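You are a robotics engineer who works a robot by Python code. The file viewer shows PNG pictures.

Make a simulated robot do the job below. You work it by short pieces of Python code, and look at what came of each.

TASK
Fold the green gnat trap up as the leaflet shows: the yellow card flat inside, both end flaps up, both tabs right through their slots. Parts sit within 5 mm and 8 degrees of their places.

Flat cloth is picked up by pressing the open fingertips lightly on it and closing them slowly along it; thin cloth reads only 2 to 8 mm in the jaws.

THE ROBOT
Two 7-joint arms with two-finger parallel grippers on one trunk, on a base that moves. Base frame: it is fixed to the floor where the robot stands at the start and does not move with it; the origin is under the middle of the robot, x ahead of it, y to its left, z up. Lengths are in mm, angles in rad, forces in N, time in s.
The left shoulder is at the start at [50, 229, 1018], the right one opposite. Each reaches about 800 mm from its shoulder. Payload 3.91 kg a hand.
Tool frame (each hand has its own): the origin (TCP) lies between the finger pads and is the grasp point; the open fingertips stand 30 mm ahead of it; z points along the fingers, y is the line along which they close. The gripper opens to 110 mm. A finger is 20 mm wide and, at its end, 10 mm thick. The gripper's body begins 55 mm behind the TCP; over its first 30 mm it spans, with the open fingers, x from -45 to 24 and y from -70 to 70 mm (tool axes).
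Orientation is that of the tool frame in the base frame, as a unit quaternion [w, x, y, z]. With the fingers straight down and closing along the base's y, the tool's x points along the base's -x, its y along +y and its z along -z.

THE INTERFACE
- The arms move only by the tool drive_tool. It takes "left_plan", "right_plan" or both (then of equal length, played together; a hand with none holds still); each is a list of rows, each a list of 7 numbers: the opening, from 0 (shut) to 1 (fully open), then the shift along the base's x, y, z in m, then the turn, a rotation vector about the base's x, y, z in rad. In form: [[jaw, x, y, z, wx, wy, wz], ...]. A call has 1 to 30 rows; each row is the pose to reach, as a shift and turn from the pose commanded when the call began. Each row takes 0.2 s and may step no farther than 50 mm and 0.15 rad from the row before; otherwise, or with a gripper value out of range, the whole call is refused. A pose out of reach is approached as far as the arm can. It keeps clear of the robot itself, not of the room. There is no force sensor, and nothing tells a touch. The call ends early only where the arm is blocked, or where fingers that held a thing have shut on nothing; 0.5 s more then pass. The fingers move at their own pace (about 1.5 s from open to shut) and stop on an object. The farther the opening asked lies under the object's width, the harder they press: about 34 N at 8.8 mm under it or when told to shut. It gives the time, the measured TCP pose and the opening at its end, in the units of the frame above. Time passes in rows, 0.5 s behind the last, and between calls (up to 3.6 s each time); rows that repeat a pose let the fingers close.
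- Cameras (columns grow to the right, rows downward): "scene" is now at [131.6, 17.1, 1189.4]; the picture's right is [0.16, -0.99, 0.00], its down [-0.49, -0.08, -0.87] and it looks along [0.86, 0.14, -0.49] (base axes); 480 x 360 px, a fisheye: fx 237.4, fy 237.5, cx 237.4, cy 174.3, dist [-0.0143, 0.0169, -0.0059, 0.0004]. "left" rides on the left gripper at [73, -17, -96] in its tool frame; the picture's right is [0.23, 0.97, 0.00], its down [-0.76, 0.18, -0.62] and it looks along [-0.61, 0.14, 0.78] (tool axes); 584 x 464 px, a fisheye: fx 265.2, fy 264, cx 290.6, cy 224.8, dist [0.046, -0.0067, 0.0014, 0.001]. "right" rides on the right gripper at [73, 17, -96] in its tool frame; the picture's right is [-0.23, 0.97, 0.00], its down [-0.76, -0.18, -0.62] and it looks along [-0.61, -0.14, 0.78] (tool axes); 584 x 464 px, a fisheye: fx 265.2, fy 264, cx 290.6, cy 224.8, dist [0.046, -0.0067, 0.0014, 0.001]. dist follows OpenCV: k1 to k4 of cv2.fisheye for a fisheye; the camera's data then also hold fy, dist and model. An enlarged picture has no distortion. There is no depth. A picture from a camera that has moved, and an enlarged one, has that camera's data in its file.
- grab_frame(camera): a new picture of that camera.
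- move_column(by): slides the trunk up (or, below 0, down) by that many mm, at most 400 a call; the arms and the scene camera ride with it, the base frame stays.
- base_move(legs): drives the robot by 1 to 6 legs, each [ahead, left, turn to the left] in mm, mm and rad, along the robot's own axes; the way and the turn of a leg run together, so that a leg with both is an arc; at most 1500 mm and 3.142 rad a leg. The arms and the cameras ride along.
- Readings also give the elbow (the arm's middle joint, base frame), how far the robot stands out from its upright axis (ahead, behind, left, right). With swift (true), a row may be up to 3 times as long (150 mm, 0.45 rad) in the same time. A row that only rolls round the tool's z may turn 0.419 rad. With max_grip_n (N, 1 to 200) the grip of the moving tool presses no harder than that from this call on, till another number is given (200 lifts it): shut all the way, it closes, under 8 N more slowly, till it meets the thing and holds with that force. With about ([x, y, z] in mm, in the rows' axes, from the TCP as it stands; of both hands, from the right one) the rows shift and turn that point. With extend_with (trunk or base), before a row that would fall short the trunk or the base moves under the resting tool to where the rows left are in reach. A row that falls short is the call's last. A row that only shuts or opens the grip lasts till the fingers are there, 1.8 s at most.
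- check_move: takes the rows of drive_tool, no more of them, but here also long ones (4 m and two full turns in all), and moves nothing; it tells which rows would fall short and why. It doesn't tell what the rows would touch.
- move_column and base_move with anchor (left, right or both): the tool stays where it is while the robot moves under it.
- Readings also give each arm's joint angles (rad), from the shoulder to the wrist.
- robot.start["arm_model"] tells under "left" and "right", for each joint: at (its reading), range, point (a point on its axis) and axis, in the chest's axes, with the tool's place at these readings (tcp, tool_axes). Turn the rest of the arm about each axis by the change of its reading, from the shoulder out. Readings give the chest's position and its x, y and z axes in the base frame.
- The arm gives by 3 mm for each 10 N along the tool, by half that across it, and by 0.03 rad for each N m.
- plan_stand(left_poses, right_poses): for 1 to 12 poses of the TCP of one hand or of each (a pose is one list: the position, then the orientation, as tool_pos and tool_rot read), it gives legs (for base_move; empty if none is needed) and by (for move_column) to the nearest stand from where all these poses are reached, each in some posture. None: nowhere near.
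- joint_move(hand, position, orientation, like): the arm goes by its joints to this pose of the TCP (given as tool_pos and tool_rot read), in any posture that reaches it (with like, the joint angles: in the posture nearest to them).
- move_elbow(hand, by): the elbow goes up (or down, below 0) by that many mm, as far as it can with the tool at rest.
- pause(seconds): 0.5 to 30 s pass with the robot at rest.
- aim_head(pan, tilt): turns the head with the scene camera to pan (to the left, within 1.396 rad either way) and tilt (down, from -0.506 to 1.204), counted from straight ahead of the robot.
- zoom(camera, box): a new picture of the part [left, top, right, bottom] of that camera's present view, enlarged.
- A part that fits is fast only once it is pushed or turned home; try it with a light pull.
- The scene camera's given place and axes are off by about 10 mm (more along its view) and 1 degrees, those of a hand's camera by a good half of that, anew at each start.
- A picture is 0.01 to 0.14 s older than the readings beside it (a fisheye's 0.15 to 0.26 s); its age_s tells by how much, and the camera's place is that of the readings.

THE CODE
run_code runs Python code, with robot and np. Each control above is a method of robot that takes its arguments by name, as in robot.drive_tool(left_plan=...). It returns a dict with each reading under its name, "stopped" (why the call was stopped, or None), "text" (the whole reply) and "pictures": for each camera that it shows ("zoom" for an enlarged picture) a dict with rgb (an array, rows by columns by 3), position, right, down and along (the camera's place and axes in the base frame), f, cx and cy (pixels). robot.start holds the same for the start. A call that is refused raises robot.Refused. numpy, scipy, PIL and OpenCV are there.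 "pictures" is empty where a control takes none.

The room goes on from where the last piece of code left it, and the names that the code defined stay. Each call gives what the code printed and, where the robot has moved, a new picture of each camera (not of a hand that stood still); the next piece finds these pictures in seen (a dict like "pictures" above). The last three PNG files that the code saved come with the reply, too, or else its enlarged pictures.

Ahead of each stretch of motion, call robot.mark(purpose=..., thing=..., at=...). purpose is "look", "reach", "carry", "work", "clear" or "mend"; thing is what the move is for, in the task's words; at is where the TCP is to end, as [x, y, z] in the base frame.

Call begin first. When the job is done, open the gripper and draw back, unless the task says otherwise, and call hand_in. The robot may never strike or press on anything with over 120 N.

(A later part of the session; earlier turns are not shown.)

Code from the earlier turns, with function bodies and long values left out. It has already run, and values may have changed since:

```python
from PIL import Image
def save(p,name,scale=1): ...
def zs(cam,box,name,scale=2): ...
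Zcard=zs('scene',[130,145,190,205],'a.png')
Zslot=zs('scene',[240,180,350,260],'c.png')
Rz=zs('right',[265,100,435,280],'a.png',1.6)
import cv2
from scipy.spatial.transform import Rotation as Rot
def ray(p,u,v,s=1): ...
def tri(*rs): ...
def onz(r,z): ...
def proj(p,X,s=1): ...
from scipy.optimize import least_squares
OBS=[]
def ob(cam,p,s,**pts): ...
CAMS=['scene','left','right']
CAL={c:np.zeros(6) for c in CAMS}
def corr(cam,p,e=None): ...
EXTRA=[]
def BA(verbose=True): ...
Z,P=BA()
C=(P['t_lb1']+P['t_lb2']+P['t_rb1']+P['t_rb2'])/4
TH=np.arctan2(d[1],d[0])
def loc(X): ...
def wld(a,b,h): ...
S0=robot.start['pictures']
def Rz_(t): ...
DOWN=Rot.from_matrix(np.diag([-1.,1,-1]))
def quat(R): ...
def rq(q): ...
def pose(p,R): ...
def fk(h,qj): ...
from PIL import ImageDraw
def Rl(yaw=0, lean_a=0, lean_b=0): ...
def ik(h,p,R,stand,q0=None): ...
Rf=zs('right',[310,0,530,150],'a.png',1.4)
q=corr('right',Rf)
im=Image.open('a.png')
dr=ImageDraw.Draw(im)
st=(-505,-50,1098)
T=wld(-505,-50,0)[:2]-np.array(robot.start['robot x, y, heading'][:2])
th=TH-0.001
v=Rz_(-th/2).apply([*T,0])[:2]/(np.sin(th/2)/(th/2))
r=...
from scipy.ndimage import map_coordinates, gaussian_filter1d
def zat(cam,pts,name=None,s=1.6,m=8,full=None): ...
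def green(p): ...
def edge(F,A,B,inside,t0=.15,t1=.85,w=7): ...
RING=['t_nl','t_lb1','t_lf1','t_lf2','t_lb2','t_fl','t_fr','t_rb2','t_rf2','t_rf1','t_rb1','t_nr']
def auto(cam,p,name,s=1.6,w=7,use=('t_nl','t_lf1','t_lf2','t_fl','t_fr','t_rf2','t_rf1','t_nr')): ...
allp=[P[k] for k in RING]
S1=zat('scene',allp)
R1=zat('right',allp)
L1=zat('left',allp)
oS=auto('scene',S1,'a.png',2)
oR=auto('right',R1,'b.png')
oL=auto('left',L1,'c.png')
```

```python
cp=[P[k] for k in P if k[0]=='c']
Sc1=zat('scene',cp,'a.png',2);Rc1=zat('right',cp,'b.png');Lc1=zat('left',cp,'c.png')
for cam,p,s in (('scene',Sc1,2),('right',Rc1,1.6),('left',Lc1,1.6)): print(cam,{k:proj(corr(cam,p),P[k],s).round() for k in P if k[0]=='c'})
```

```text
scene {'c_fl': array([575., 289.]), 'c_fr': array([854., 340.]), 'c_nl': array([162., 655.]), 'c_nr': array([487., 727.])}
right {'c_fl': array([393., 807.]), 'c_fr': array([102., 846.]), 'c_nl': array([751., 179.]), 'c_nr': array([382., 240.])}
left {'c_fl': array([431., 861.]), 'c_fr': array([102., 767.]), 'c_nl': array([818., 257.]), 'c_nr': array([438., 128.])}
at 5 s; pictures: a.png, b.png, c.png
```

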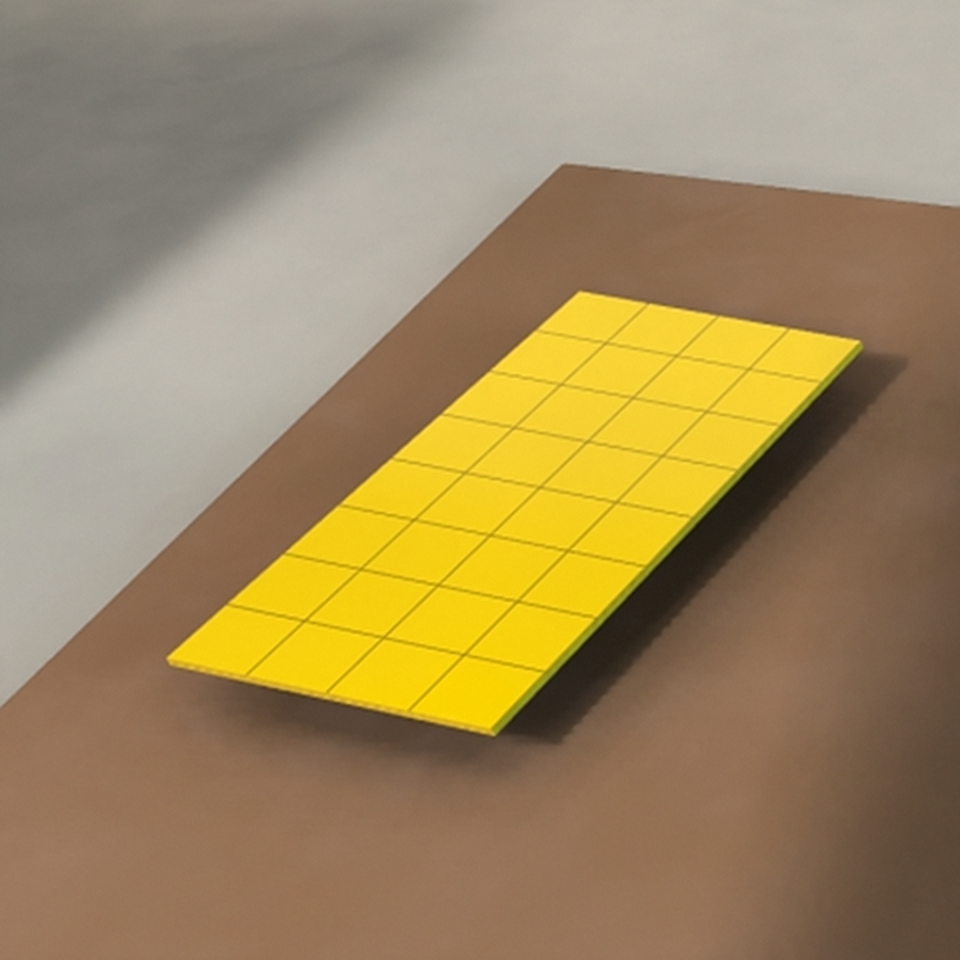

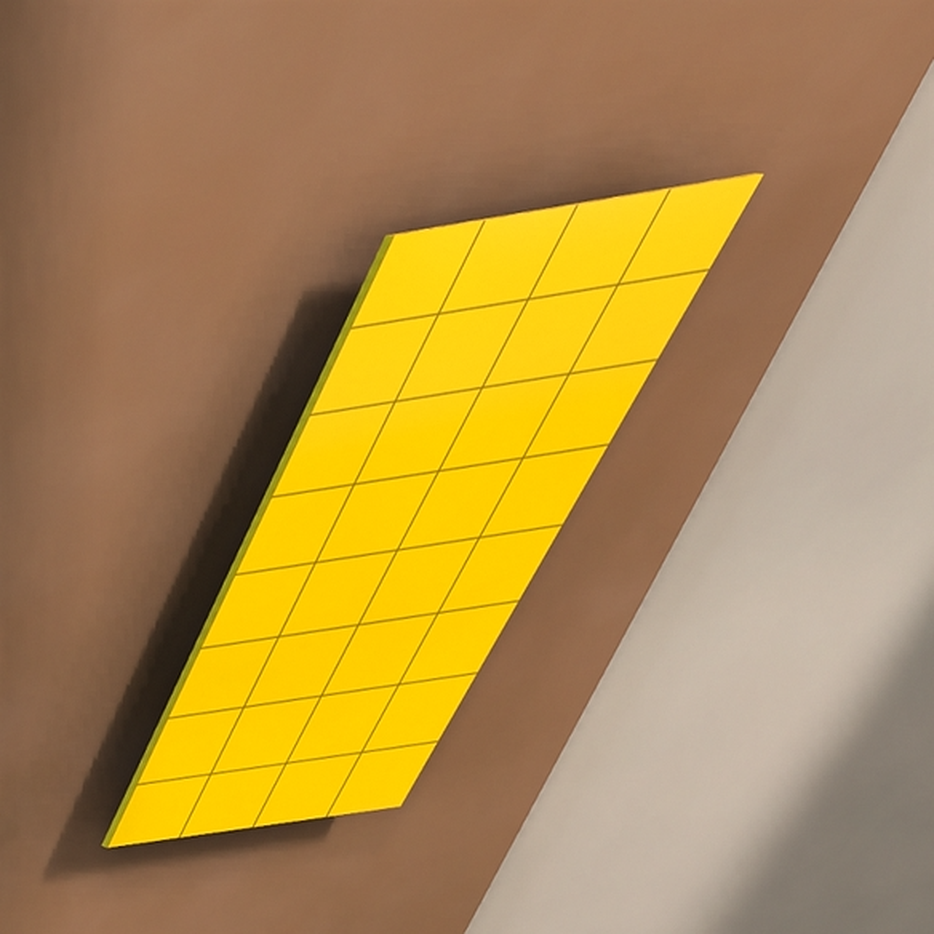

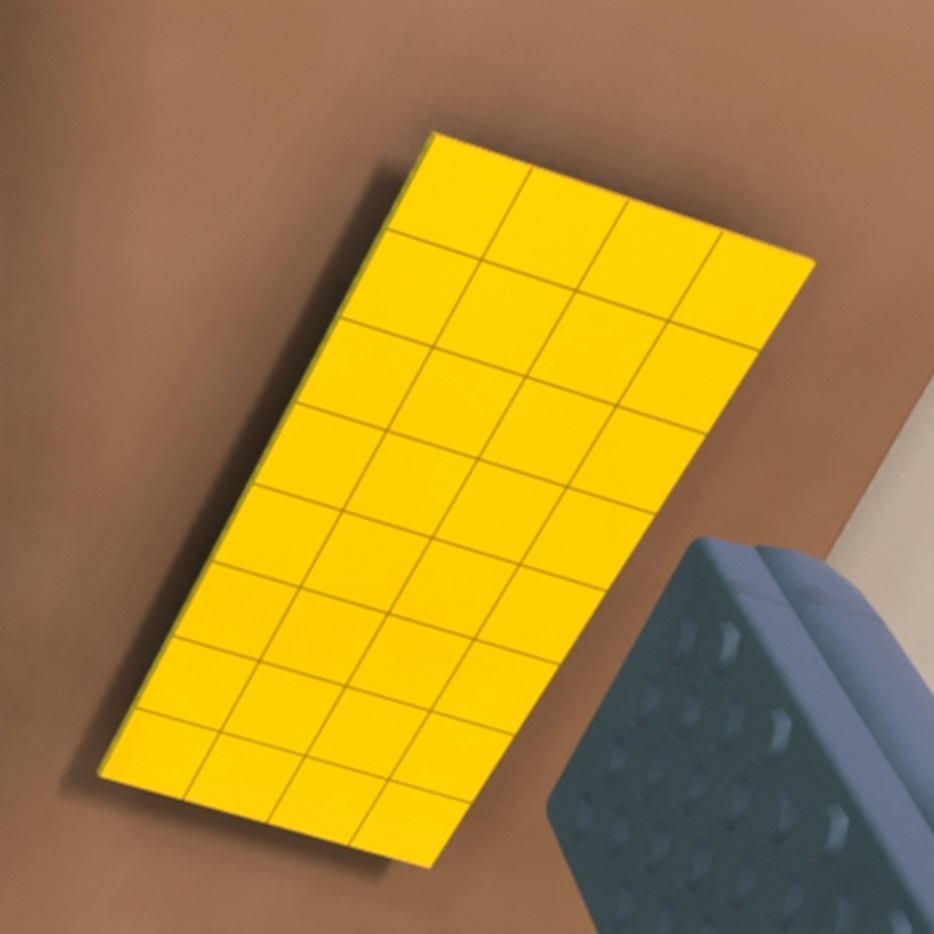

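```python
ob('scene',S1,1,**oS);ob('right',R1,1,**oR);ob('left',L1,1,**oL)
ob('scene',S1,2,t_hole=(428,789));ob('right',R1,1.6,t_hole=(398.5,212));ob('left',L1,1.6,t_hole=(540,210))
ob('scene',Sc1,2,c_fl=(580,291),c_fr=(861,342),c_nl=(167,658),c_nr=(494,729),b_fl=(564,163))
ob('right',Rc1,1.6,c_fl=(402,806),c_fr=(109,848),c_nl=(764,174),c_nr=(395,235))
ob('left',Lc1,1.6,c_fl=(430,868),c_fr=(102,776),c_nl=(816,263),c_nr=(438,134))
def BA(verbose=True):
    names=sorted({o[3] for o in OBS}); planes=sorted({n.split('_')[0] for n in names})
    key=lambda o:(o[0],tuple(np.round(o[1]['position'],1)))
    views=sorted({key(o) for o in OBS}); groups={}
    for o in OBS: groups.setdefault(key(o),[]).append(o)
    x0=[CAL[c] for c in CAMS]+[[Z.get(g,862.) for g in planes]]
    for n in names:
        o=[o for o in OBS if o[3]==n][0]; x0.append(onz(ray(o[1],*o[4],o[2]),862)[:2])
    x0=np.concatenate(x0); n0=len(x0); x0=np.r_[x0,np.zeros(6*len(views))]; k=18+len(planes)
    zi=np.array([planes.index(n.split('_')[0]) for n in names]); G=[]
    for v in views:
        p=groups[v][0][1]; M=np.array([p['right'],p['down'],p['along']]).T
        G.append((CAMS.index(v[0]),p['position'],M,np.array([np.linalg.solve(M,ray(o[1],*o[4],o[2])[1]) for o in groups[v]]),[names.index(o[3]) for o in groups[v]]))
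    def res(x):
        X=np.c_[x[k:n0].reshape(-1,2),x[18:k][zi]]; r=[]
        for j,(ci,pos,M,D,idx) in enumerate(G):
            nu=x[n0+6*j:n0+6*j+6]; e=x[6*ci:6*ci+6]+nu
            V=(X[idx]-pos-M@e[:3])@(M@Rot.from_rotvec(e[3:]).as_matrix()); L=np.linalg.norm(V,axis=1)[:,None]
            r+=[((V/L-D)/np.hypot(.0007,.2/L)).ravel(),nu[:3]/.3,nu[3:]/.001]
        for i,c in enumerate(CAMS):
            f=1 if c=='scene' else .55; r+=[x[6*i:6*i+3]/(np.array([5,5,8])*f),x[6*i+3:6*i+6]/(.01*f)]
        for fn in EXTRA: r.append(fn({c:x[6*i:6*i+6] for i,c in enumerate(CAMS)}))
        return np.concatenate(r)
    s=least_squares(res,x0,x_scale='jac'); x=s.x; sd=np.sqrt(np.diag(np.linalg.inv(s.jac.T@s.jac)))
    CAL.update({c:x[6*i:6*i+6] for i,c in enumerate(CAMS)}); X=np.c_[x[k:n0].reshape(-1,2),x[18:k][zi]]
    if verbose: print('rms',np.sqrt(np.mean(s.fun**2)),'max',np.abs(s.fun).max()); print(CAL); print(sd[:18]); print(planes,x[18:k],sd[18:k+2])
    return dict(zip(planes,x[18:k])),dict(zip(names,X))
def refit():
    global Z,P,C,TH,CC,CTH
    Z,P=BA(); C=np.mean([P[k] for k in ('t_lf1','t_lf2','t_rf1','t_rf2')],0); d=P['t_fl']+P['t_fr']-P['t_nl']-P['t_nr'];TH=np.arctan2(d[1],d[0])
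    CC=np.mean([P[k] for k in ('c_nl','c_nr','c_fl','c_fr')],0); d=P['c_fl']+P['c_fr']-P['c_nl']-P['c_nr'];CTH=np.arctan2(d[1],d[0])
    print(C,TH,CC,CTH,'card',np.linalg.norm(d)/2,np.linalg.norm(P['c_nl']-P['c_nr'])); print({k:loc(P[k])[:2].tolist() for k in RING})
refit()
LAST=r
CMD={h:[np.array(r[h+'_tool_pos']),rq(r[h+'_tool_rot']),110.] for h in ('left','right')}
from scipy.spatial.transform import Slerp
from scipy.interpolate import PchipInterpolator
def path(h,wps,smooth=True):
    # wps: (rows, pos, rot, opening); None keeps the former value
    ts=[0];ps=[CMD[h][0]];Rs=[CMD[h][1]];js=[CMD[h][2]]
    for n,p,R,j in wps:
        ts.append(ts[-1]+n);ps.append(ps[-1] if p is None else np.array(p,float));Rs.append(Rs[-1] if R is None else R);js.append(js[-1] if j is None else j)
    t=np.arange(1,ts[-1]+1); rv=np.array([(R*Rs[0].inv()).as_rotvec() for R in Rs]); Y=np.c_[ps,rv]
    if smooth: Yi=PchipInterpolator([-1]+ts+[ts[-1]+1],np.vstack([Y[0],Y,Y[-1]]))(t)
    else: Yi=np.array([np.interp(t,ts,Y[:,i]) for i in range(6)]).T
    return [(y[:3],Rot.from_rotvec(y[3:])*Rs[0],float(j)) for y,j in zip(Yi,np.interp(t,ts,js))]
def rows(h,pl): return [[j/110]+[float(v) for v in np.r_[(p-CMD[h][0])/1000,(R*CMD[h][1].inv()).as_rotvec()]] for p,R,j in pl]
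def status(r):
    for h in ('left','right'):
        e=np.array(r[h+'_tool_pos'])-CMD[h][0]
        print(h,'at',loc(r[h+'_tool_pos']),'err',Rz_(-TH).apply(e).round(1),'rot err',Rz_(-TH).apply((rq(r[h+'_tool_rot'])*CMD[h][1].inv()).as_rotvec()),'jaw',r[h+'_gripper_width'],'elbow',loc(r[h+'_elbow']),'q',r[h+'_joint angles'])
    print('t',r['clock'],'stopped',r['stopped'],'chest',r['chest position'])
def go(left=None,right=None,check=False,**kw):
    global LAST
    pl={h:p for h,p in (('left',left),('right',right)) if p}; n=max(len(p) for p in pl.values())
    pl={h:p+[p[-1]]*(n-len(p)) for h,p in pl.items()}; a={h+'_plan':rows(h,p) for h,p in pl.items()}
    if check:
        for k,v in a.items(): D=np.diff(np.vstack([np.zeros(7),v]),axis=0); print(k,n,'max step',np.linalg.norm(D[:,1:4],axis=1).max(),np.linalg.norm(D[:,4:],axis=1).max())
        print(robot.check_move(**a)['text']); return
    r=robot.drive_tool(**a,**kw); LAST=r
    for h,p in pl.items(): CMD[h]=list(p[-1])
    status(r)
    if r['stopped']: print(r['text'])
    return r
def mark(pu,th,at): robot.mark(purpose=pu,thing=th,at=[float(round(x,1)) for x in at])
OFF=40
G=CC+Rz_(CTH).apply([-OFF,0,0])
pL=path('left',[(14,G+[0,0,70],Rz_(CTH)*DOWN,110)]);pR=path('right',[(14,wld(0,-150,75),Rl(0),0)])
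go(pL,pR,check=True)
```

```text
rms 0.42917693469117796 max 1.6156054163966156
{'scene': array([ 7.305,  0.887, -5.571,  0.014,  0.003, -0.006]), 'left': array([-0.074,  3.269, -0.316, -0.003, -0.007, -0.008]), 'right': array([-0.245, -2.443, -1.874, -0.004,  0.007,  0.005])}
[1.97  1.705 2.17  0.001 0.002 0.002 1.776 1.645 2.137 0.002 0.002 0.002
 1.929 1.62  2.174 0.002 0.002 0.002]
['b', 'c', 't'] [860.517 876.967 864.193] [2.493 2.025 1.943 2.775 2.738]
[678.252 -23.09  864.193] 0.17562918490813587 [664.871 318.064 876.967] 0.09390914543050459 card 160.06949374522034 84.74630454938328
{'t_nl': [-211.7, 99.9], 't_lb1': [-51.2, 100.3], 't_lf1': [-33.5, 130.1], 't_lf2': [32.8, 129.9], 't_lb2': [50.9, 100.8], 't_fl': [176.4, 100.1], 't_fr': [177.7, -100.0], 't_rb2': [51.3, -100.9], 't_rf2': [33.4, -130.2], 't_rf1': [-32.7, -129.8], 't_rb1': [-49.7, -101.1], 't_nr': [-211.6, -99.8]}
left_plan 14 max step 0.044140192511355425 0.008338000460639906
right_plan 14 max step 0.03736735652535221 0.0008108854485461785
every row is in reach
at 5 s; pictures: scene
```

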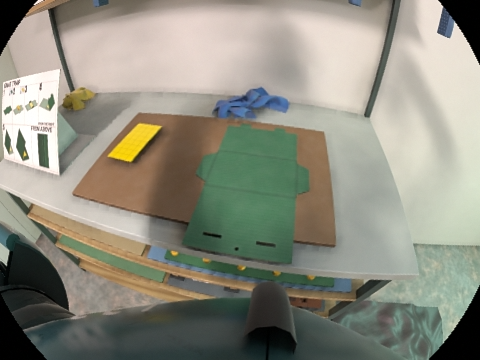

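```python
mark('reach','yellow card',pL[-1][0])
r=go(pL,pR)
Lc2=zat('left',[P['c_nl'],P['c_nr'],CC],'a.png',m=15)
R2=zat('right',[P[k] for k in ('t_rf1','t_rf2','t_rb1','t_rb2')],'b.png',m=40)
```

```text
left at [  7.3 342.1  82.7] err [ 0.8  0.6 -0.1] rot err [-0.004  0.001  0.002] jaw 110.1 elbow [-278.3  427.   302.8] q [2.002, 0.979, -2.1, 1.408, 1.834, -1.45, 0.276]
right at [   0.7 -149.8   73.6] err [ 0.7  0.2 -1.4] rot err [-0.006  0.003  0.001] jaw 0.0 elbow [-182.8 -375.   339.2] q [1.963, 0.38, -2.054, 1.489, -1.168, 1.299, -2.183]
t 8.4 stopped None chest [189.0, -158.8, 1097.9]
at 8 s; pictures: scene, right, left, a.png, b.png
```

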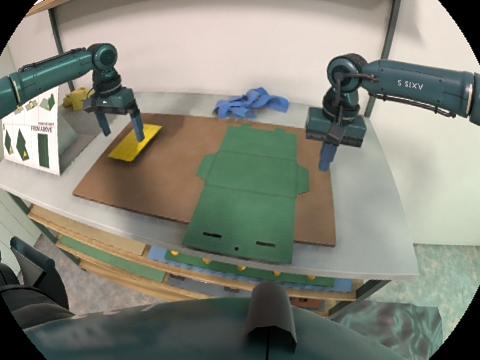

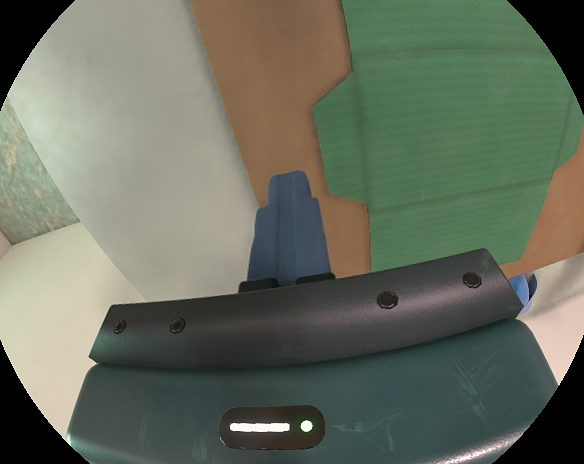

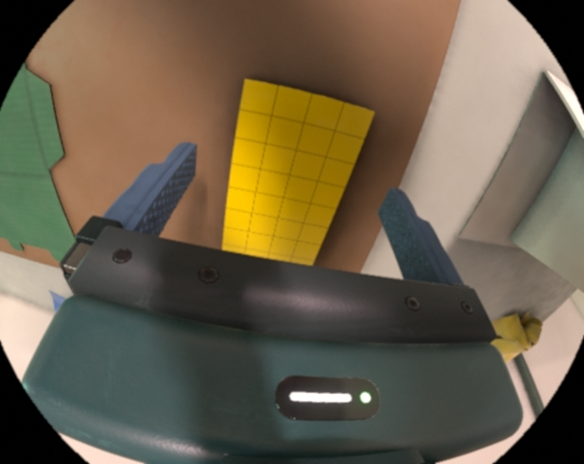

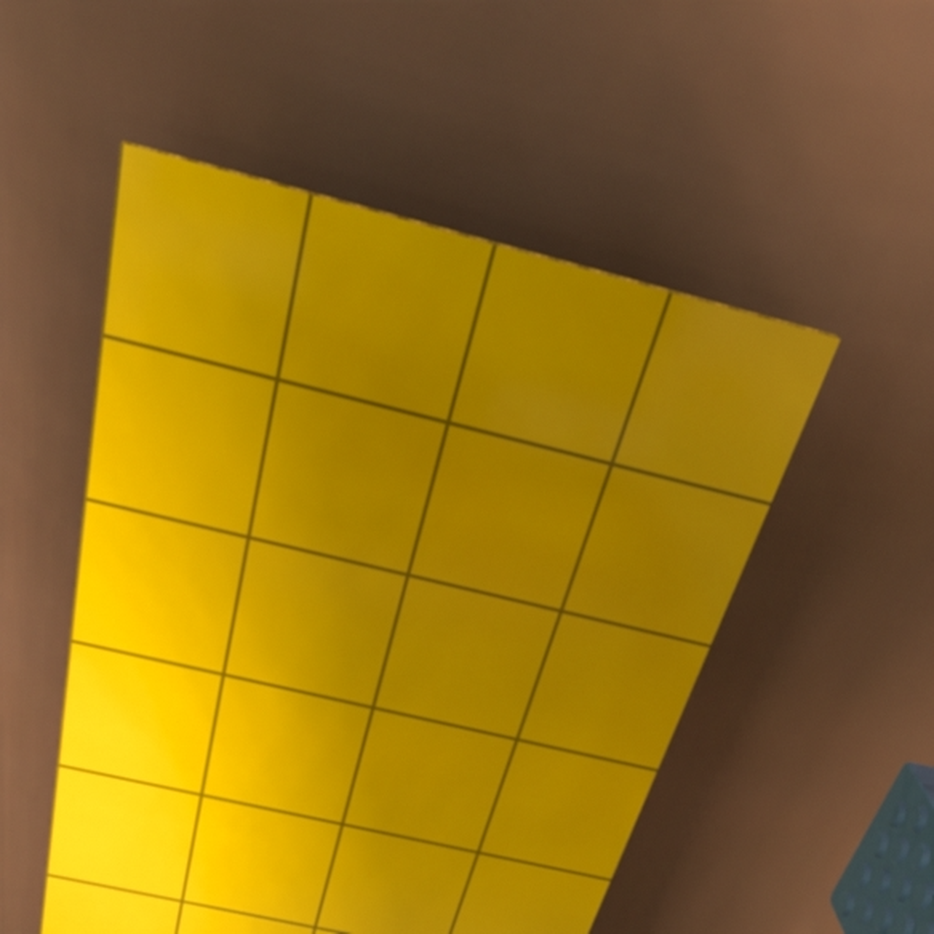

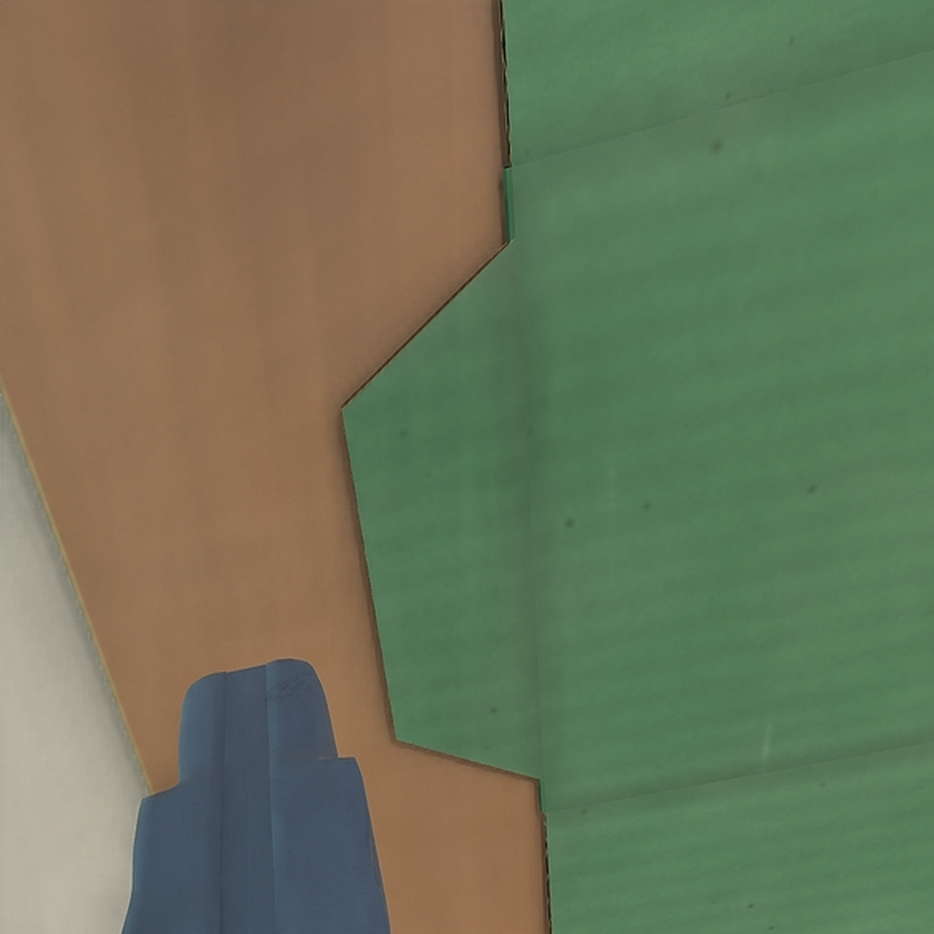

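```python
ob('left',Lc2,1.6,c_nl=(840,340),c_nr=(124,145))
ob('right',R2,1.6,t_rf1=(342,411),t_rf2=(396,739),t_rb1=(515,239),t_rb2=(542,779))
ob('left',seen['left'],1,t_lf1=(49.5,84),t_lf2=(62,157))
# camera in tool frame (nominal)
def camtool(h,p,r):
    R=rq(r[h+'_tool_rot']).inv(); return R.apply(p['position']-np.array(r[h+'_tool_pos'])),R.as_matrix()@np.array([p['right'],p['down'],p['along']]).T
CT={}
for h in ('left','right'):
    a=camtool(h,seen[h],LAST);b=camtool(h,S0[h],robot.start);print(a,b); CT[h]=((a[0]+b[0])/2,(a[1]+b[1])/2)
def intool(h,p):
    q=dict(p);q['position']=CT[h][0];q['right'],q['down'],q['along']=CT[h][1].T;return q
FO=[('left',L1,1.6,(10,-55,30),(453,688)),('left',L1,1.6,(-10,-55,30),(453,797)),('left',Lc1,1.6,(10,55,30),(699,536)),('left',Lc1,1.6,(-10,55,30),(545,803)),
('right',Rz,1.6,(10,55,30),(619,322)),('right',Rz,1.6,(-10,55,30),(615,478)),('right',R2,1.6,(10,0,30),(245,667)),('right',S0['right'],1,(10,-55,30),(192,194)),('right',S0['right'],1,(-10,-55,30),(205,218))]
for h,p,s,X,uv in FO:
    q=corr(h,intool(h,p)); print(h,X,onz(ray(q,*uv,s),30),onz(ray(intool(h,p),*uv,s),30))
```

```text
(array([ 73.015, -16.659, -95.72 ]), array([[ 0.227, -0.762, -0.606],
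       [ 0.974,  0.177,  0.141],
       [-0.   , -0.623,  0.782]])) (array([ 73.732, -15.953, -95.7  ]), array([[ 0.226, -0.762, -0.607],
       [ 0.974,  0.177,  0.14 ],
       [ 0.001, -0.623,  0.782]]))
(array([ 73.846,  17.327, -95.716]), array([[-0.228, -0.761, -0.607],
       [ 0.974, -0.177, -0.143],
       [ 0.001, -0.624,  0.782]])) (array([ 72.734,  17.244, -94.766]), array([[-0.227, -0.762, -0.607],
       [ 0.974, -0.178, -0.142],
       [ 0.   , -0.623,  0.782]]))
left (10, -55, 30) [ 12.3 -54.1  30. ] [ 16.7 -52.5  30. ]
left (-10, -55, 30) [ -6.7 -54.1  30. ] [ -1.7 -52.5  30. ]
left (10, 55, 30) [11.7 56.  30. ] [15.5 55.6 30. ]
left (-10, 55, 30) [-7.  55.6 30. ] [-2.9 55.1 30. ]
right (10, 55, 30) [12.8 57.6 30. ] [10.7 55.9 30. ]
right (-10, 55, 30) [-7.5 57.4 30. ] [-9.4 55.7 30. ]
right (10, 0, 30) [13.1  1.7 30. ] [10.9  0.2 30. ]
right (10, -55, 30) [ 13.5 -54.1  30. ] [ 11.1 -55.7  30. ]
right (-10, -55, 30) [ -4.6 -53.7  30. ] [ -6.9 -55.2  30. ]
at 8 s; pictures: none, as the robot has not moved
```

```python
CT['left']=(np.array([73.3,-16.8,-95.6]),CT['left'][1]);CT['right']=(np.array([73.3,16.8,-95.6]),CT['right'][1])
FR=[(h,np.array([X[0]*.96,X[1],X[2]]),np.linalg.solve(CT[h][1],ray(intool(h,p),*uv,s)[1]),.6 if s>1 else 1.2) for h,p,s,X,uv in FO]
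def fing(E):
    r=[]
    for h,X,D,sg in FR:
        pos,M=CT[h];e=E[h];V=(X-pos-M@e[:3])@(M@Rot.from_rotvec(e[3:]).as_matrix());r.append((V-D*np.linalg.norm(V))/sg)
    return np.concatenate(r)
EXTRA[:]=[fing]
refit()
q=corr('left',Lc2)
for uv in [(278,380),(447,423),(612,464),(202,795),(342,825),(478,853),(840,340),(124,145)]: print(Rz_(-CTH).apply(onz(ray(q,*uv,1.6),CC[2])-CC))
# thicknesses
q=corr('scene',Zcard);print('card px/mm',proj(q,P['c_nr'],2),proj(q,P['c_nr']-[0,0,2],2))
q=corr('scene',Zslot);print('trap px',proj(q,P['t_nr'],2),proj(q,P['t_nr']-[0,0,3],2))
e1=zat('scene',[P['t_nr']],'a.png',2,m=14);e2=zat('scene',[P['t_rf1'],P['t_rb1']],'b.png',2,m=10)
print(proj(corr('scene',e1),P['t_nr'],2),proj(corr('scene',e1),P['t_nr']-[0,0,3],2),proj(corr('scene',e2),P['t_rf1'],2),proj(corr('scene',e2),P['t_rf1']-[0,0,3],2))
e3=zat('left',[P['t_lf1'],P['t_lf2']],'c.png',m=10);print(proj(corr('left',e3),P['t_lf1'],1.6),proj(corr('left',e3),P['t_lf1']-[0,0,3],1.6))
```

```text
rms 0.6010056818620763 max 4.060898987962154
{'scene': array([ 9.706, -0.096, -3.828,  0.013, -0.003, -0.007]), 'left': array([-2.08 ,  5.654,  0.874, -0.   , -0.001, -0.01 ]), 'right': array([-1.557,  0.053,  1.817, -0.002,  0.014,  0.002])}
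[0.754 0.78  0.776 0.001 0.001 0.001 0.372 0.382 0.658 0.001 0.001 0.001
 0.374 0.389 0.722 0.001 0.001 0.001]
['b', 'c', 't'] [860.428 876.893 863.375] [1.636 0.796 0.713 2.158 2.006]
[680.37  -21.301 863.375] 0.1814380449209982 [664.992 319.822 876.893] 0.0992141081344454 card 160.1523676823382 84.5044960239107
{'t_nl': [-211.7, 99.8], 't_lb1': [-51.1, 100.3], 't_lf1': [-33.6, 130.4], 't_lf2': [33.5, 129.6], 't_lb2': [50.8, 100.8], 't_fl': [176.4, 100.0], 't_fr': [177.1, -100.1], 't_rb2': [50.3, -100.6], 't_rf2': [32.9, -130.1], 't_rf1': [-32.9, -129.9], 't_rb1': [-50.6, -100.5], 't_nr': [-211.7, -99.9]}
[-60.363 -20.946   0.007]
[-60.283   0.049   0.007]
[-60.283  21.254   0.007]
[ -0.89  -21.138   0.007]
[-0.601 -0.063  0.007]
[-0.611 21.042  0.007]
[-80.084  42.419   0.007]
[-80.314 -41.672   0.007]
card px/mm [600.791 672.994] [602.426 682.613]
trap px [883.176 619.97 ] [880.198 628.898]
[479.481 478.331] [474.607 490.097] [586.537 452.884] [581.777 466.834]
[328.047 164.637] [361.61  164.982]
at 8 s; pictures: a.png, b.png, c.png
```

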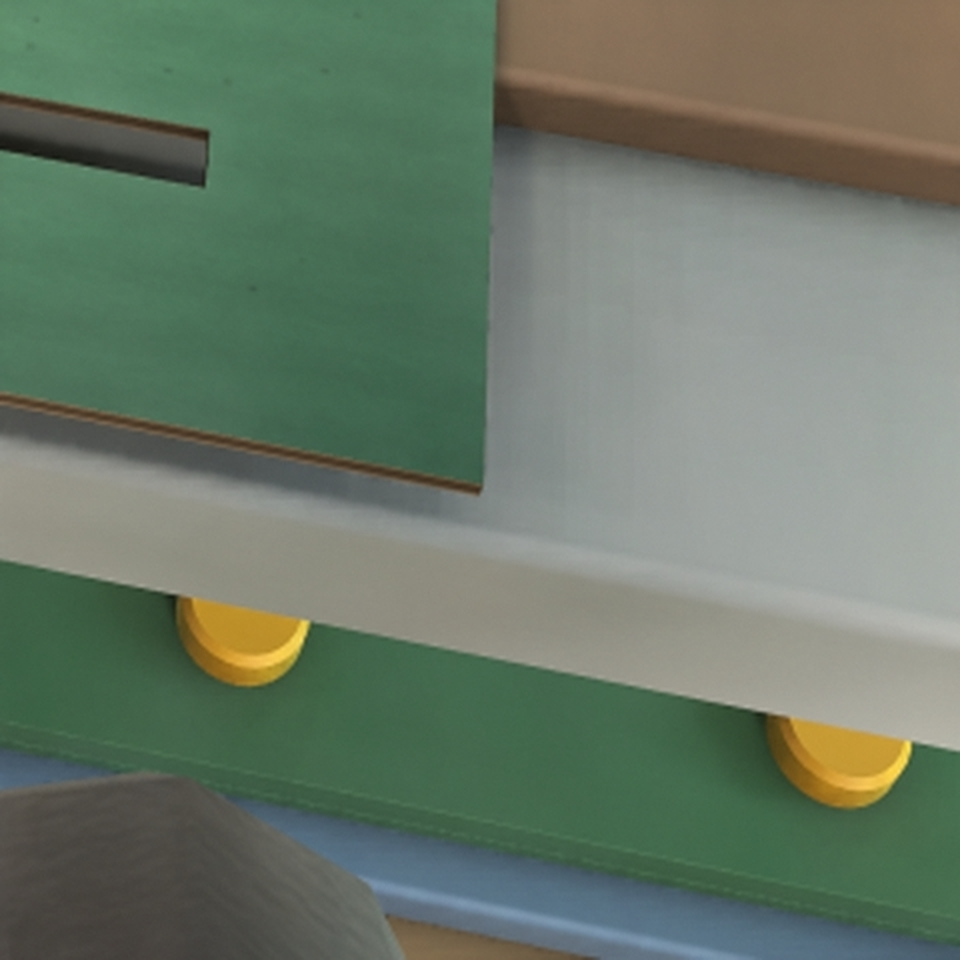

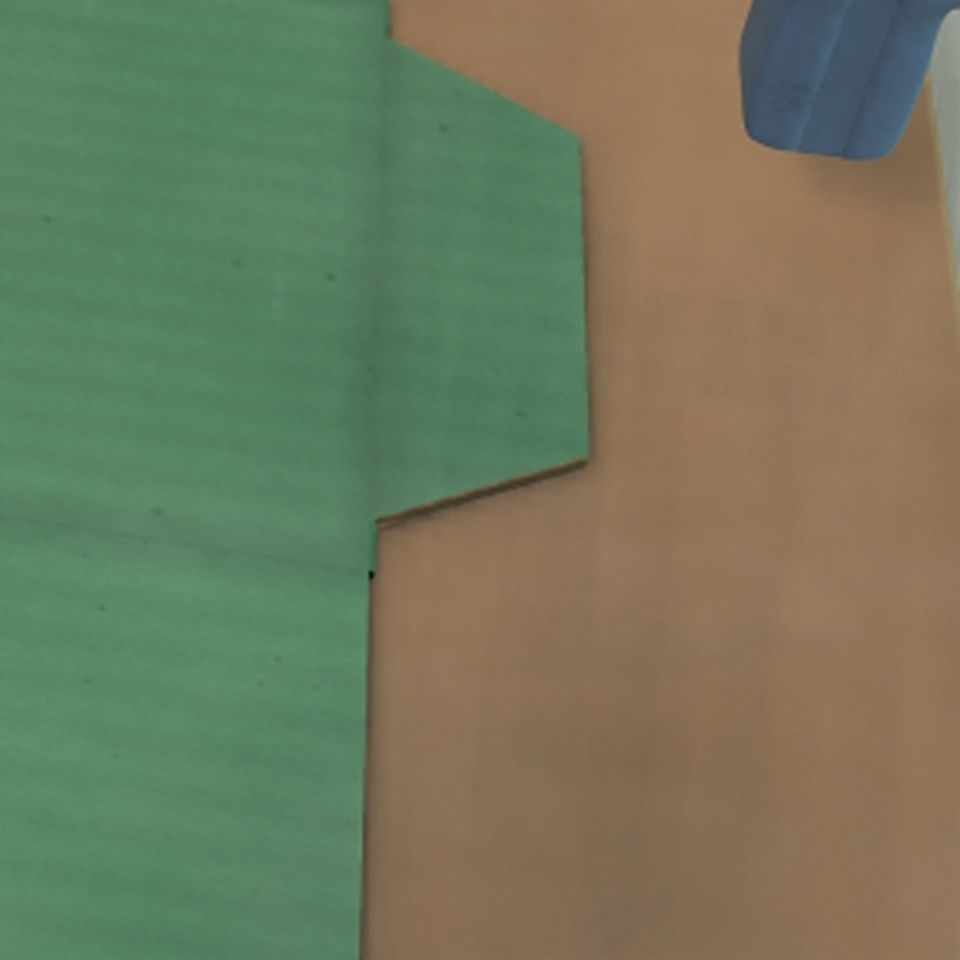

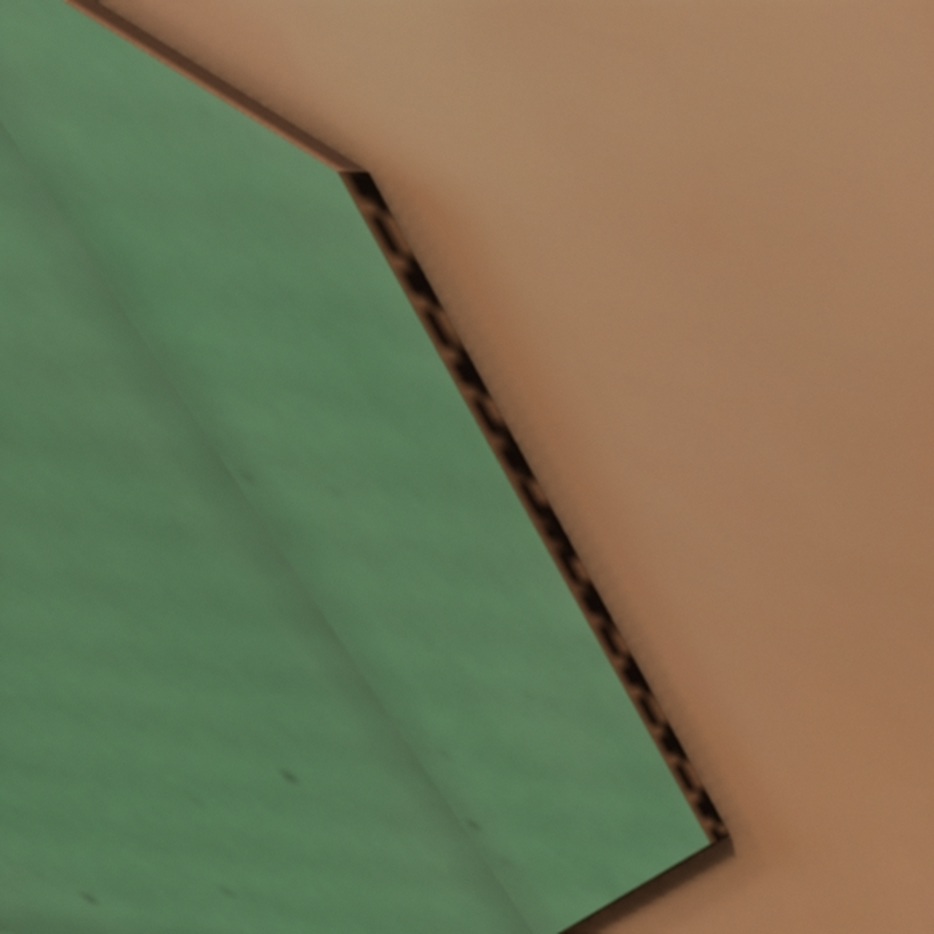

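```python
def BA(verbose=True):
    names=sorted({o[3] for o in OBS}); planes=sorted({n.split('_')[0] for n in names})
    key=lambda o:(o[0],tuple(np.round(o[1]['position'],1)))
    views=sorted({key(o) for o in OBS}); groups={}
    for o in OBS: groups.setdefault(key(o),[]).append(o)
    x0=[CAL[c] for c in CAMS]+[[Z.get(g,862.) for g in planes]]
    for n in names:
        o=[o for o in OBS if o[3]==n][0]; x0.append(onz(ray(o[1],*o[4],o[2]),862)[:2])
    x0=np.concatenate(x0); n0=len(x0); x0=np.r_[x0,np.zeros(6*len(views)+3)]; k=18+len(planes)
    zi=np.array([planes.index(n.split('_')[0]) for n in names]); G=[]; lab=[]
    for v in views:
        p=groups[v][0][1]; M=np.array([p['right'],p['down'],p['along']]).T
        G.append((CAMS.index(v[0]),p['position'],M,np.array([np.linalg.solve(M,ray(o[1],*o[4],o[2])[1]) for o in groups[v]]),[names.index(o[3]) for o in groups[v]],np.allclose(p['position'],S0[v[0]]['position']),np.array([[np.hypot(.0005,.6/o[1]['f'])] for o in groups[v]])))
        lab+=[(v[0],o[3]) for o in groups[v] for _ in range(3)]+[(v[0],'nu')]*6
    def res(x):
        X=np.c_[x[k:n0].reshape(-1,2),x[18:k][zi]]; r=[]; X0=Rz_(x[-1]).apply(X)+[x[-3],x[-2],0]
        for j,(ci,pos,M,D,idx,first,sg) in enumerate(G):
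            nu=x[n0+6*j:n0+6*j+6]; e=x[6*ci:6*ci+6]+nu
            V=((X0 if first else X)[idx]-pos-M@e[:3])@(M@Rot.from_rotvec(e[3:]).as_matrix()); L=np.linalg.norm(V,axis=1)[:,None]
            r+=[((V/L-D)/np.hypot(sg,.2/L)).ravel(),nu[:3]/.3,nu[3:]/.001]
        for i,c in enumerate(CAMS):
            f=1 if c=='scene' else .55; r+=[x[6*i:6*i+3]/(np.array([5,5,8])*f),x[6*i+3:6*i+6]/(.01*f)]
        r.append(x[-3:]/[3,3,.005])
        for fn in EXTRA: r.append(fn({c:x[6*i:6*i+6] for i,c in enumerate(CAMS)}))
        return np.concatenate(r)
    s=least_squares(res,x0,x_scale='jac'); x=s.x; sd=np.sqrt(np.diag(np.linalg.inv(s.jac.T@s.jac)))
    CAL.update({c:x[6*i:6*i+6] for i,c in enumerate(CAMS)}); X=np.c_[x[k:n0].reshape(-1,2),x[18:k][zi]]
    if verbose: print('rms',np.sqrt(np.mean(s.fun**2)),[(lab[i] if i<len(lab) else i-len(lab),round(s.fun[i],1)) for i in np.argsort(-abs(s.fun))[:5]],'drift',x[-3:]); print(CAL); print(planes,x[18:k],sd[18:k+2])
    return dict(zip(planes,x[18:k])),dict(zip(names,X))
ob('left',e3,1.6,t_lf1=(338,172),t_lf2=(712,845))
ob('scene',e1,2,t_nr=(483,485));ob('scene',e2,2,t_rf1=(589,455),t_rf2=(579,138),t_rb1=(377,520),t_rb2=(390,39))
refit()
```

```text
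rms 0.4285159775836252 [(('left', 't_lf2'), np.float64(-2.9)), (np.int64(16), np.float64(2.4)), (np.int64(7), np.float64(2.0)), (np.int64(0), np.float64(1.9)), (np.int64(11), np.float64(-1.8))] drift [ 1.364  0.322 -0.001]
{'scene': array([ 9.47 ,  0.25 , -3.464,  0.014, -0.003, -0.008]), 'left': array([-1.7  ,  5.407,  1.085, -0.002, -0.002, -0.01 ]), 'right': array([-1.56 ,  0.009,  2.172, -0.002,  0.013,  0.002])}
['b', 'c', 't'] [858.801 875.482 862.316] [1.68  0.893 0.78  2.214 2.031]
[680.618 -21.208 862.316] 0.1816079291187237 [665.368 320.725 875.482] 0.09918949508181528 card 160.48482663378914 84.9357616285448
{'t_nl': [-212.1, 100.0], 't_lb1': [-51.3, 100.4], 't_lf1': [-33.4, 130.4], 't_lf2': [33.2, 130.1], 't_lb2': [51.0, 101.0], 't_fl': [176.6, 100.2], 't_fr': [177.4, -100.3], 't_rb2': [50.4, -100.9], 't_rf2': [33.1, -130.3], 't_rf1': [-32.9, -130.1], 't_rb1': [-50.7, -100.8], 't_nr': [-212.1, -100.1]}
at 8 s; pictures: none, as the robot has not moved
```

```python
G=CC+Rz_(CTH).apply([-OFF,0,0]);G[2]=902
mark('reach','yellow card',G)
r=go(path('left',[(5,G-[.5,.5,0],Rz_(CTH)*DOWN,99)]))
r=go(path('left',[(1,None,None,0),(2,None,None,0)]),max_grip_n=12)
Lc3=zat('left',[P['c_nl'],P['c_nr'],CC],'a.png',m=25);Sc3=zat('scene',cp,'b.png',2)
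```

```text
left at [  6.6 342.   40.9] err [0.3 0.1 1.2] rot err [-0.004  0.001 -0.003] jaw 98.8 elbow [-274.5  429.5  292.7] q [1.937, 0.977, -2.145, 1.414, 1.82, -1.344, 0.274]
right at [  -2.8 -151.1   75.7] err [ 0.7  0.4 -1.2] rot err [-0.006  0.003  0.001] jaw 0.0 elbow [-187.7 -375.4  341.1] q [1.965, 0.38, -2.054, 1.489, -1.168, 1.3, -2.185]
t 9.6 stopped None chest [188.5, -157.7, 1097.6]
left at [  6.6 341.9  41.1] err [ 0.3 -0.   1.4] rot err [-0.004 -0.001 -0.003] jaw 84.5 elbow [-274.5  429.5  292.7] q [1.937, 0.977, -2.143, 1.415, 1.82, -1.344, 0.274]
right at [  -2.9 -151.2   75.6] err [ 0.7  0.3 -1.3] rot err [-0.006  0.003  0.001] jaw 0.0 elbow [-187.7 -375.4  341.1] q [1.965, 0.38, -2.054, 1.489, -1.168, 1.3, -2.185]
t 11.6 stopped None chest [188.5, -157.7, 1097.6]
at 12 s; pictures: scene, left, a.png, b.png
```

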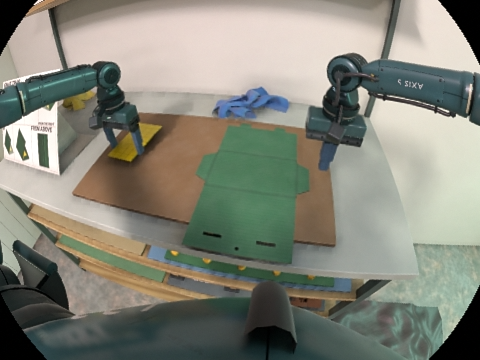

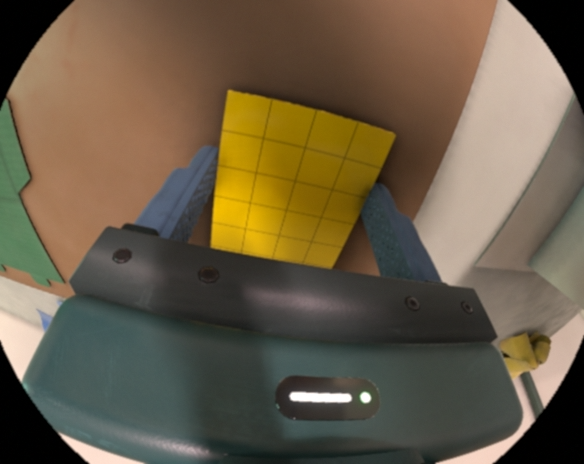

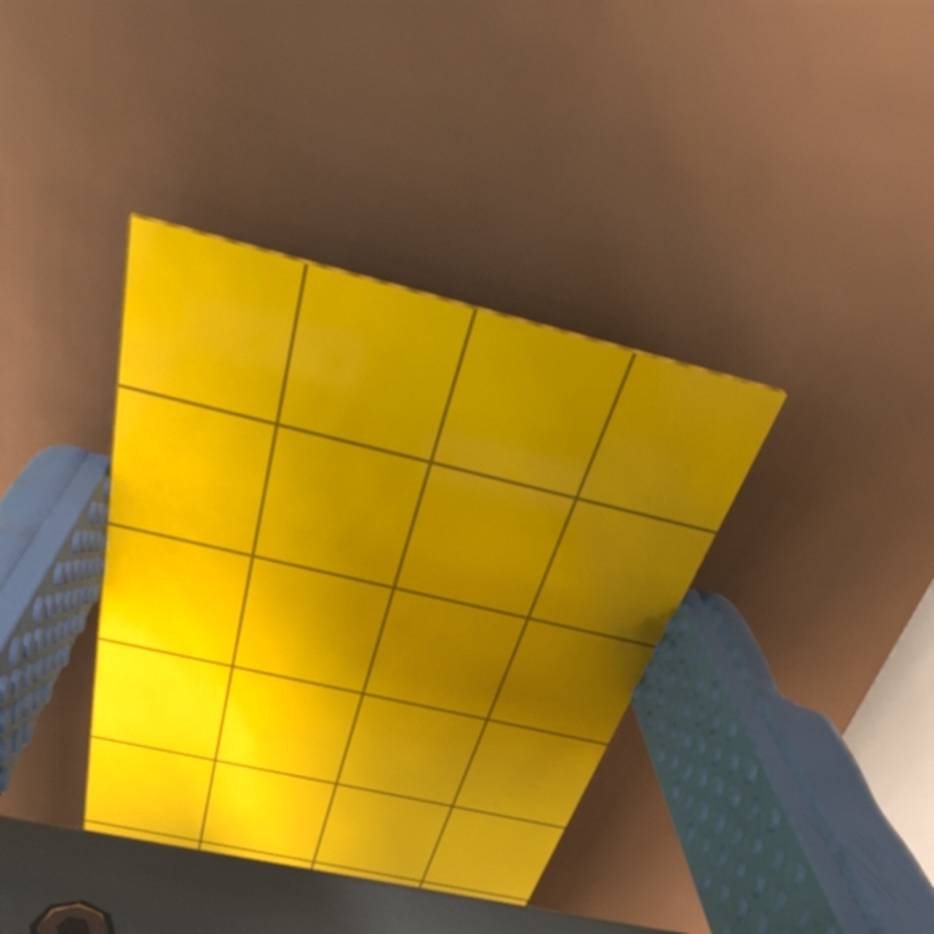

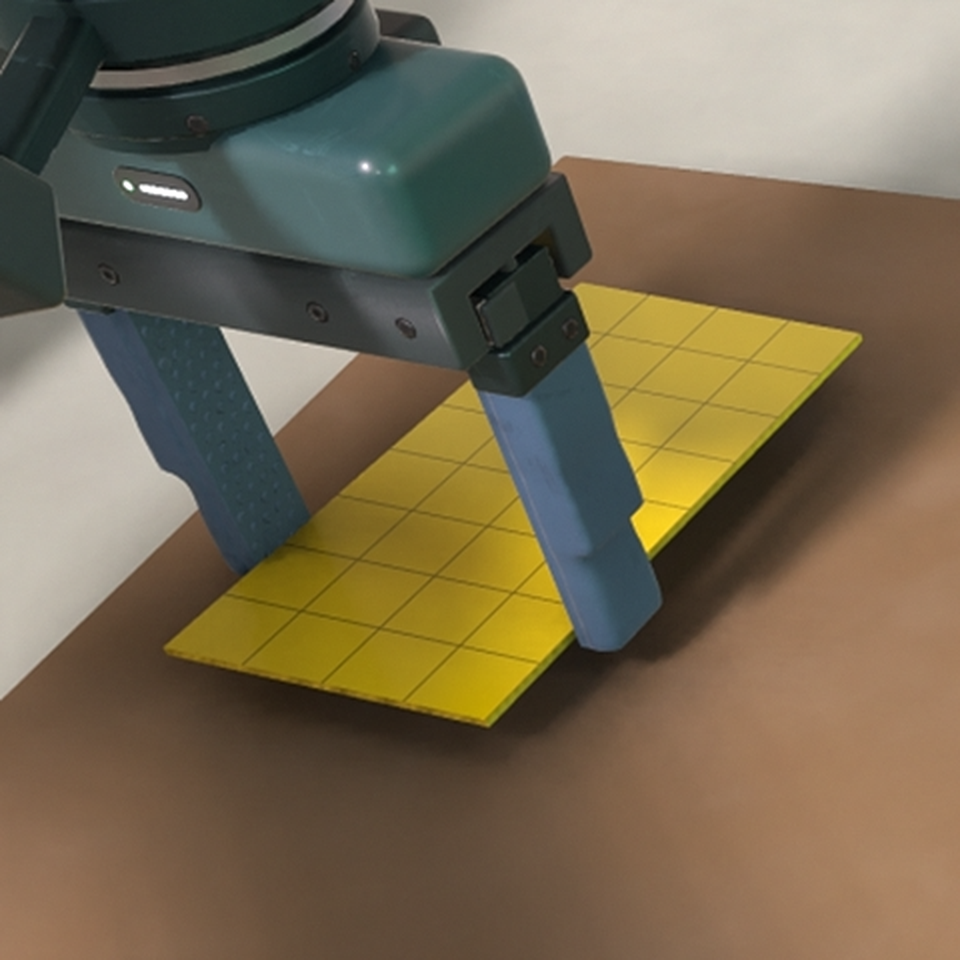

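```python
mark('carry','yellow card',wld(0,OFF,30))
p0=CMD['left'][0]
pL=path('left',[(3,p0+[0,0,22],None,0),(14,wld(0,OFF,58),Rl(-90),0),(3,wld(0,OFF,40),None,0)])
go(pL,check=True)
r=go(pL)
L4=zat('left',[P['t_lf1'],P['t_lf2'],wld(60,40,0),wld(-60,40,0)],'a.png',m=15);R4=zat('right',[wld(60,100,0),wld(-60,100,0),wld(60,-100,0),wld(-60,-100,0)],'b.png',m=10)
```

```text
left_plan 20 max step 0.03214031599573532 0.15838423640136057
every row is in reach
Traceback (most recent call last):
  File "code24", line 5, in <module>
    r=go(pL)
  File "code18", line 65, in go
    r=robot.drive_tool(**a,**kw); LAST=r
Refused: row 9 steps farther than a row can; nothing moved
at 12 s; pictures: scene
```

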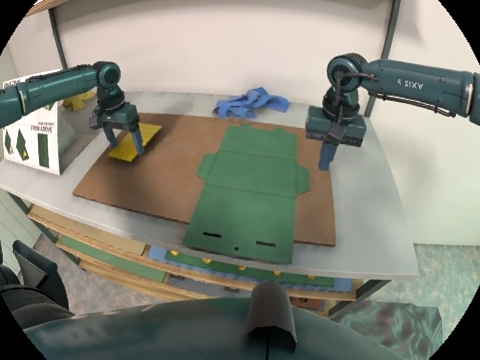

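```python
pL=path('left',[(3,p0+[0,0,22],None,0),(16,wld(0,OFF,58),Rl(-90),0),(3,wld(0,OFF,40),None,0)])
r=go(pL)
L4=zat('left',[P['t_lf1'],P['t_lf2'],wld(60,40,0),wld(-60,40,0)],'a.png',m=15);R4=zat('right',[wld(60,100,0),wld(-60,100,0),wld(60,-100,0),wld(-60,-100,0)],'b.png',m=10)
```

```text
left at [-0.4 39.5 39.9] err [-0.4 -0.5 -0.1] rot err [ 0.003 -0.    -0.   ] jaw 84.5 elbow [-168.5  278.2  298.7] q [1.812, 0.386, -1.941, 1.477, 1.822, -1.325, -0.539]
right at [  -2.8 -151.1   75.6] err [ 0.7  0.4 -1.3] rot err [-0.006  0.003  0.001] jaw 0.0 elbow [-187.7 -375.4  341.1] q [1.963, 0.38, -2.054, 1.489, -1.168, 1.299, -2.185]
t 16.3 stopped None chest [188.5, -157.6, 1097.9]
at 16 s; pictures: scene, left, a.png, b.png
```

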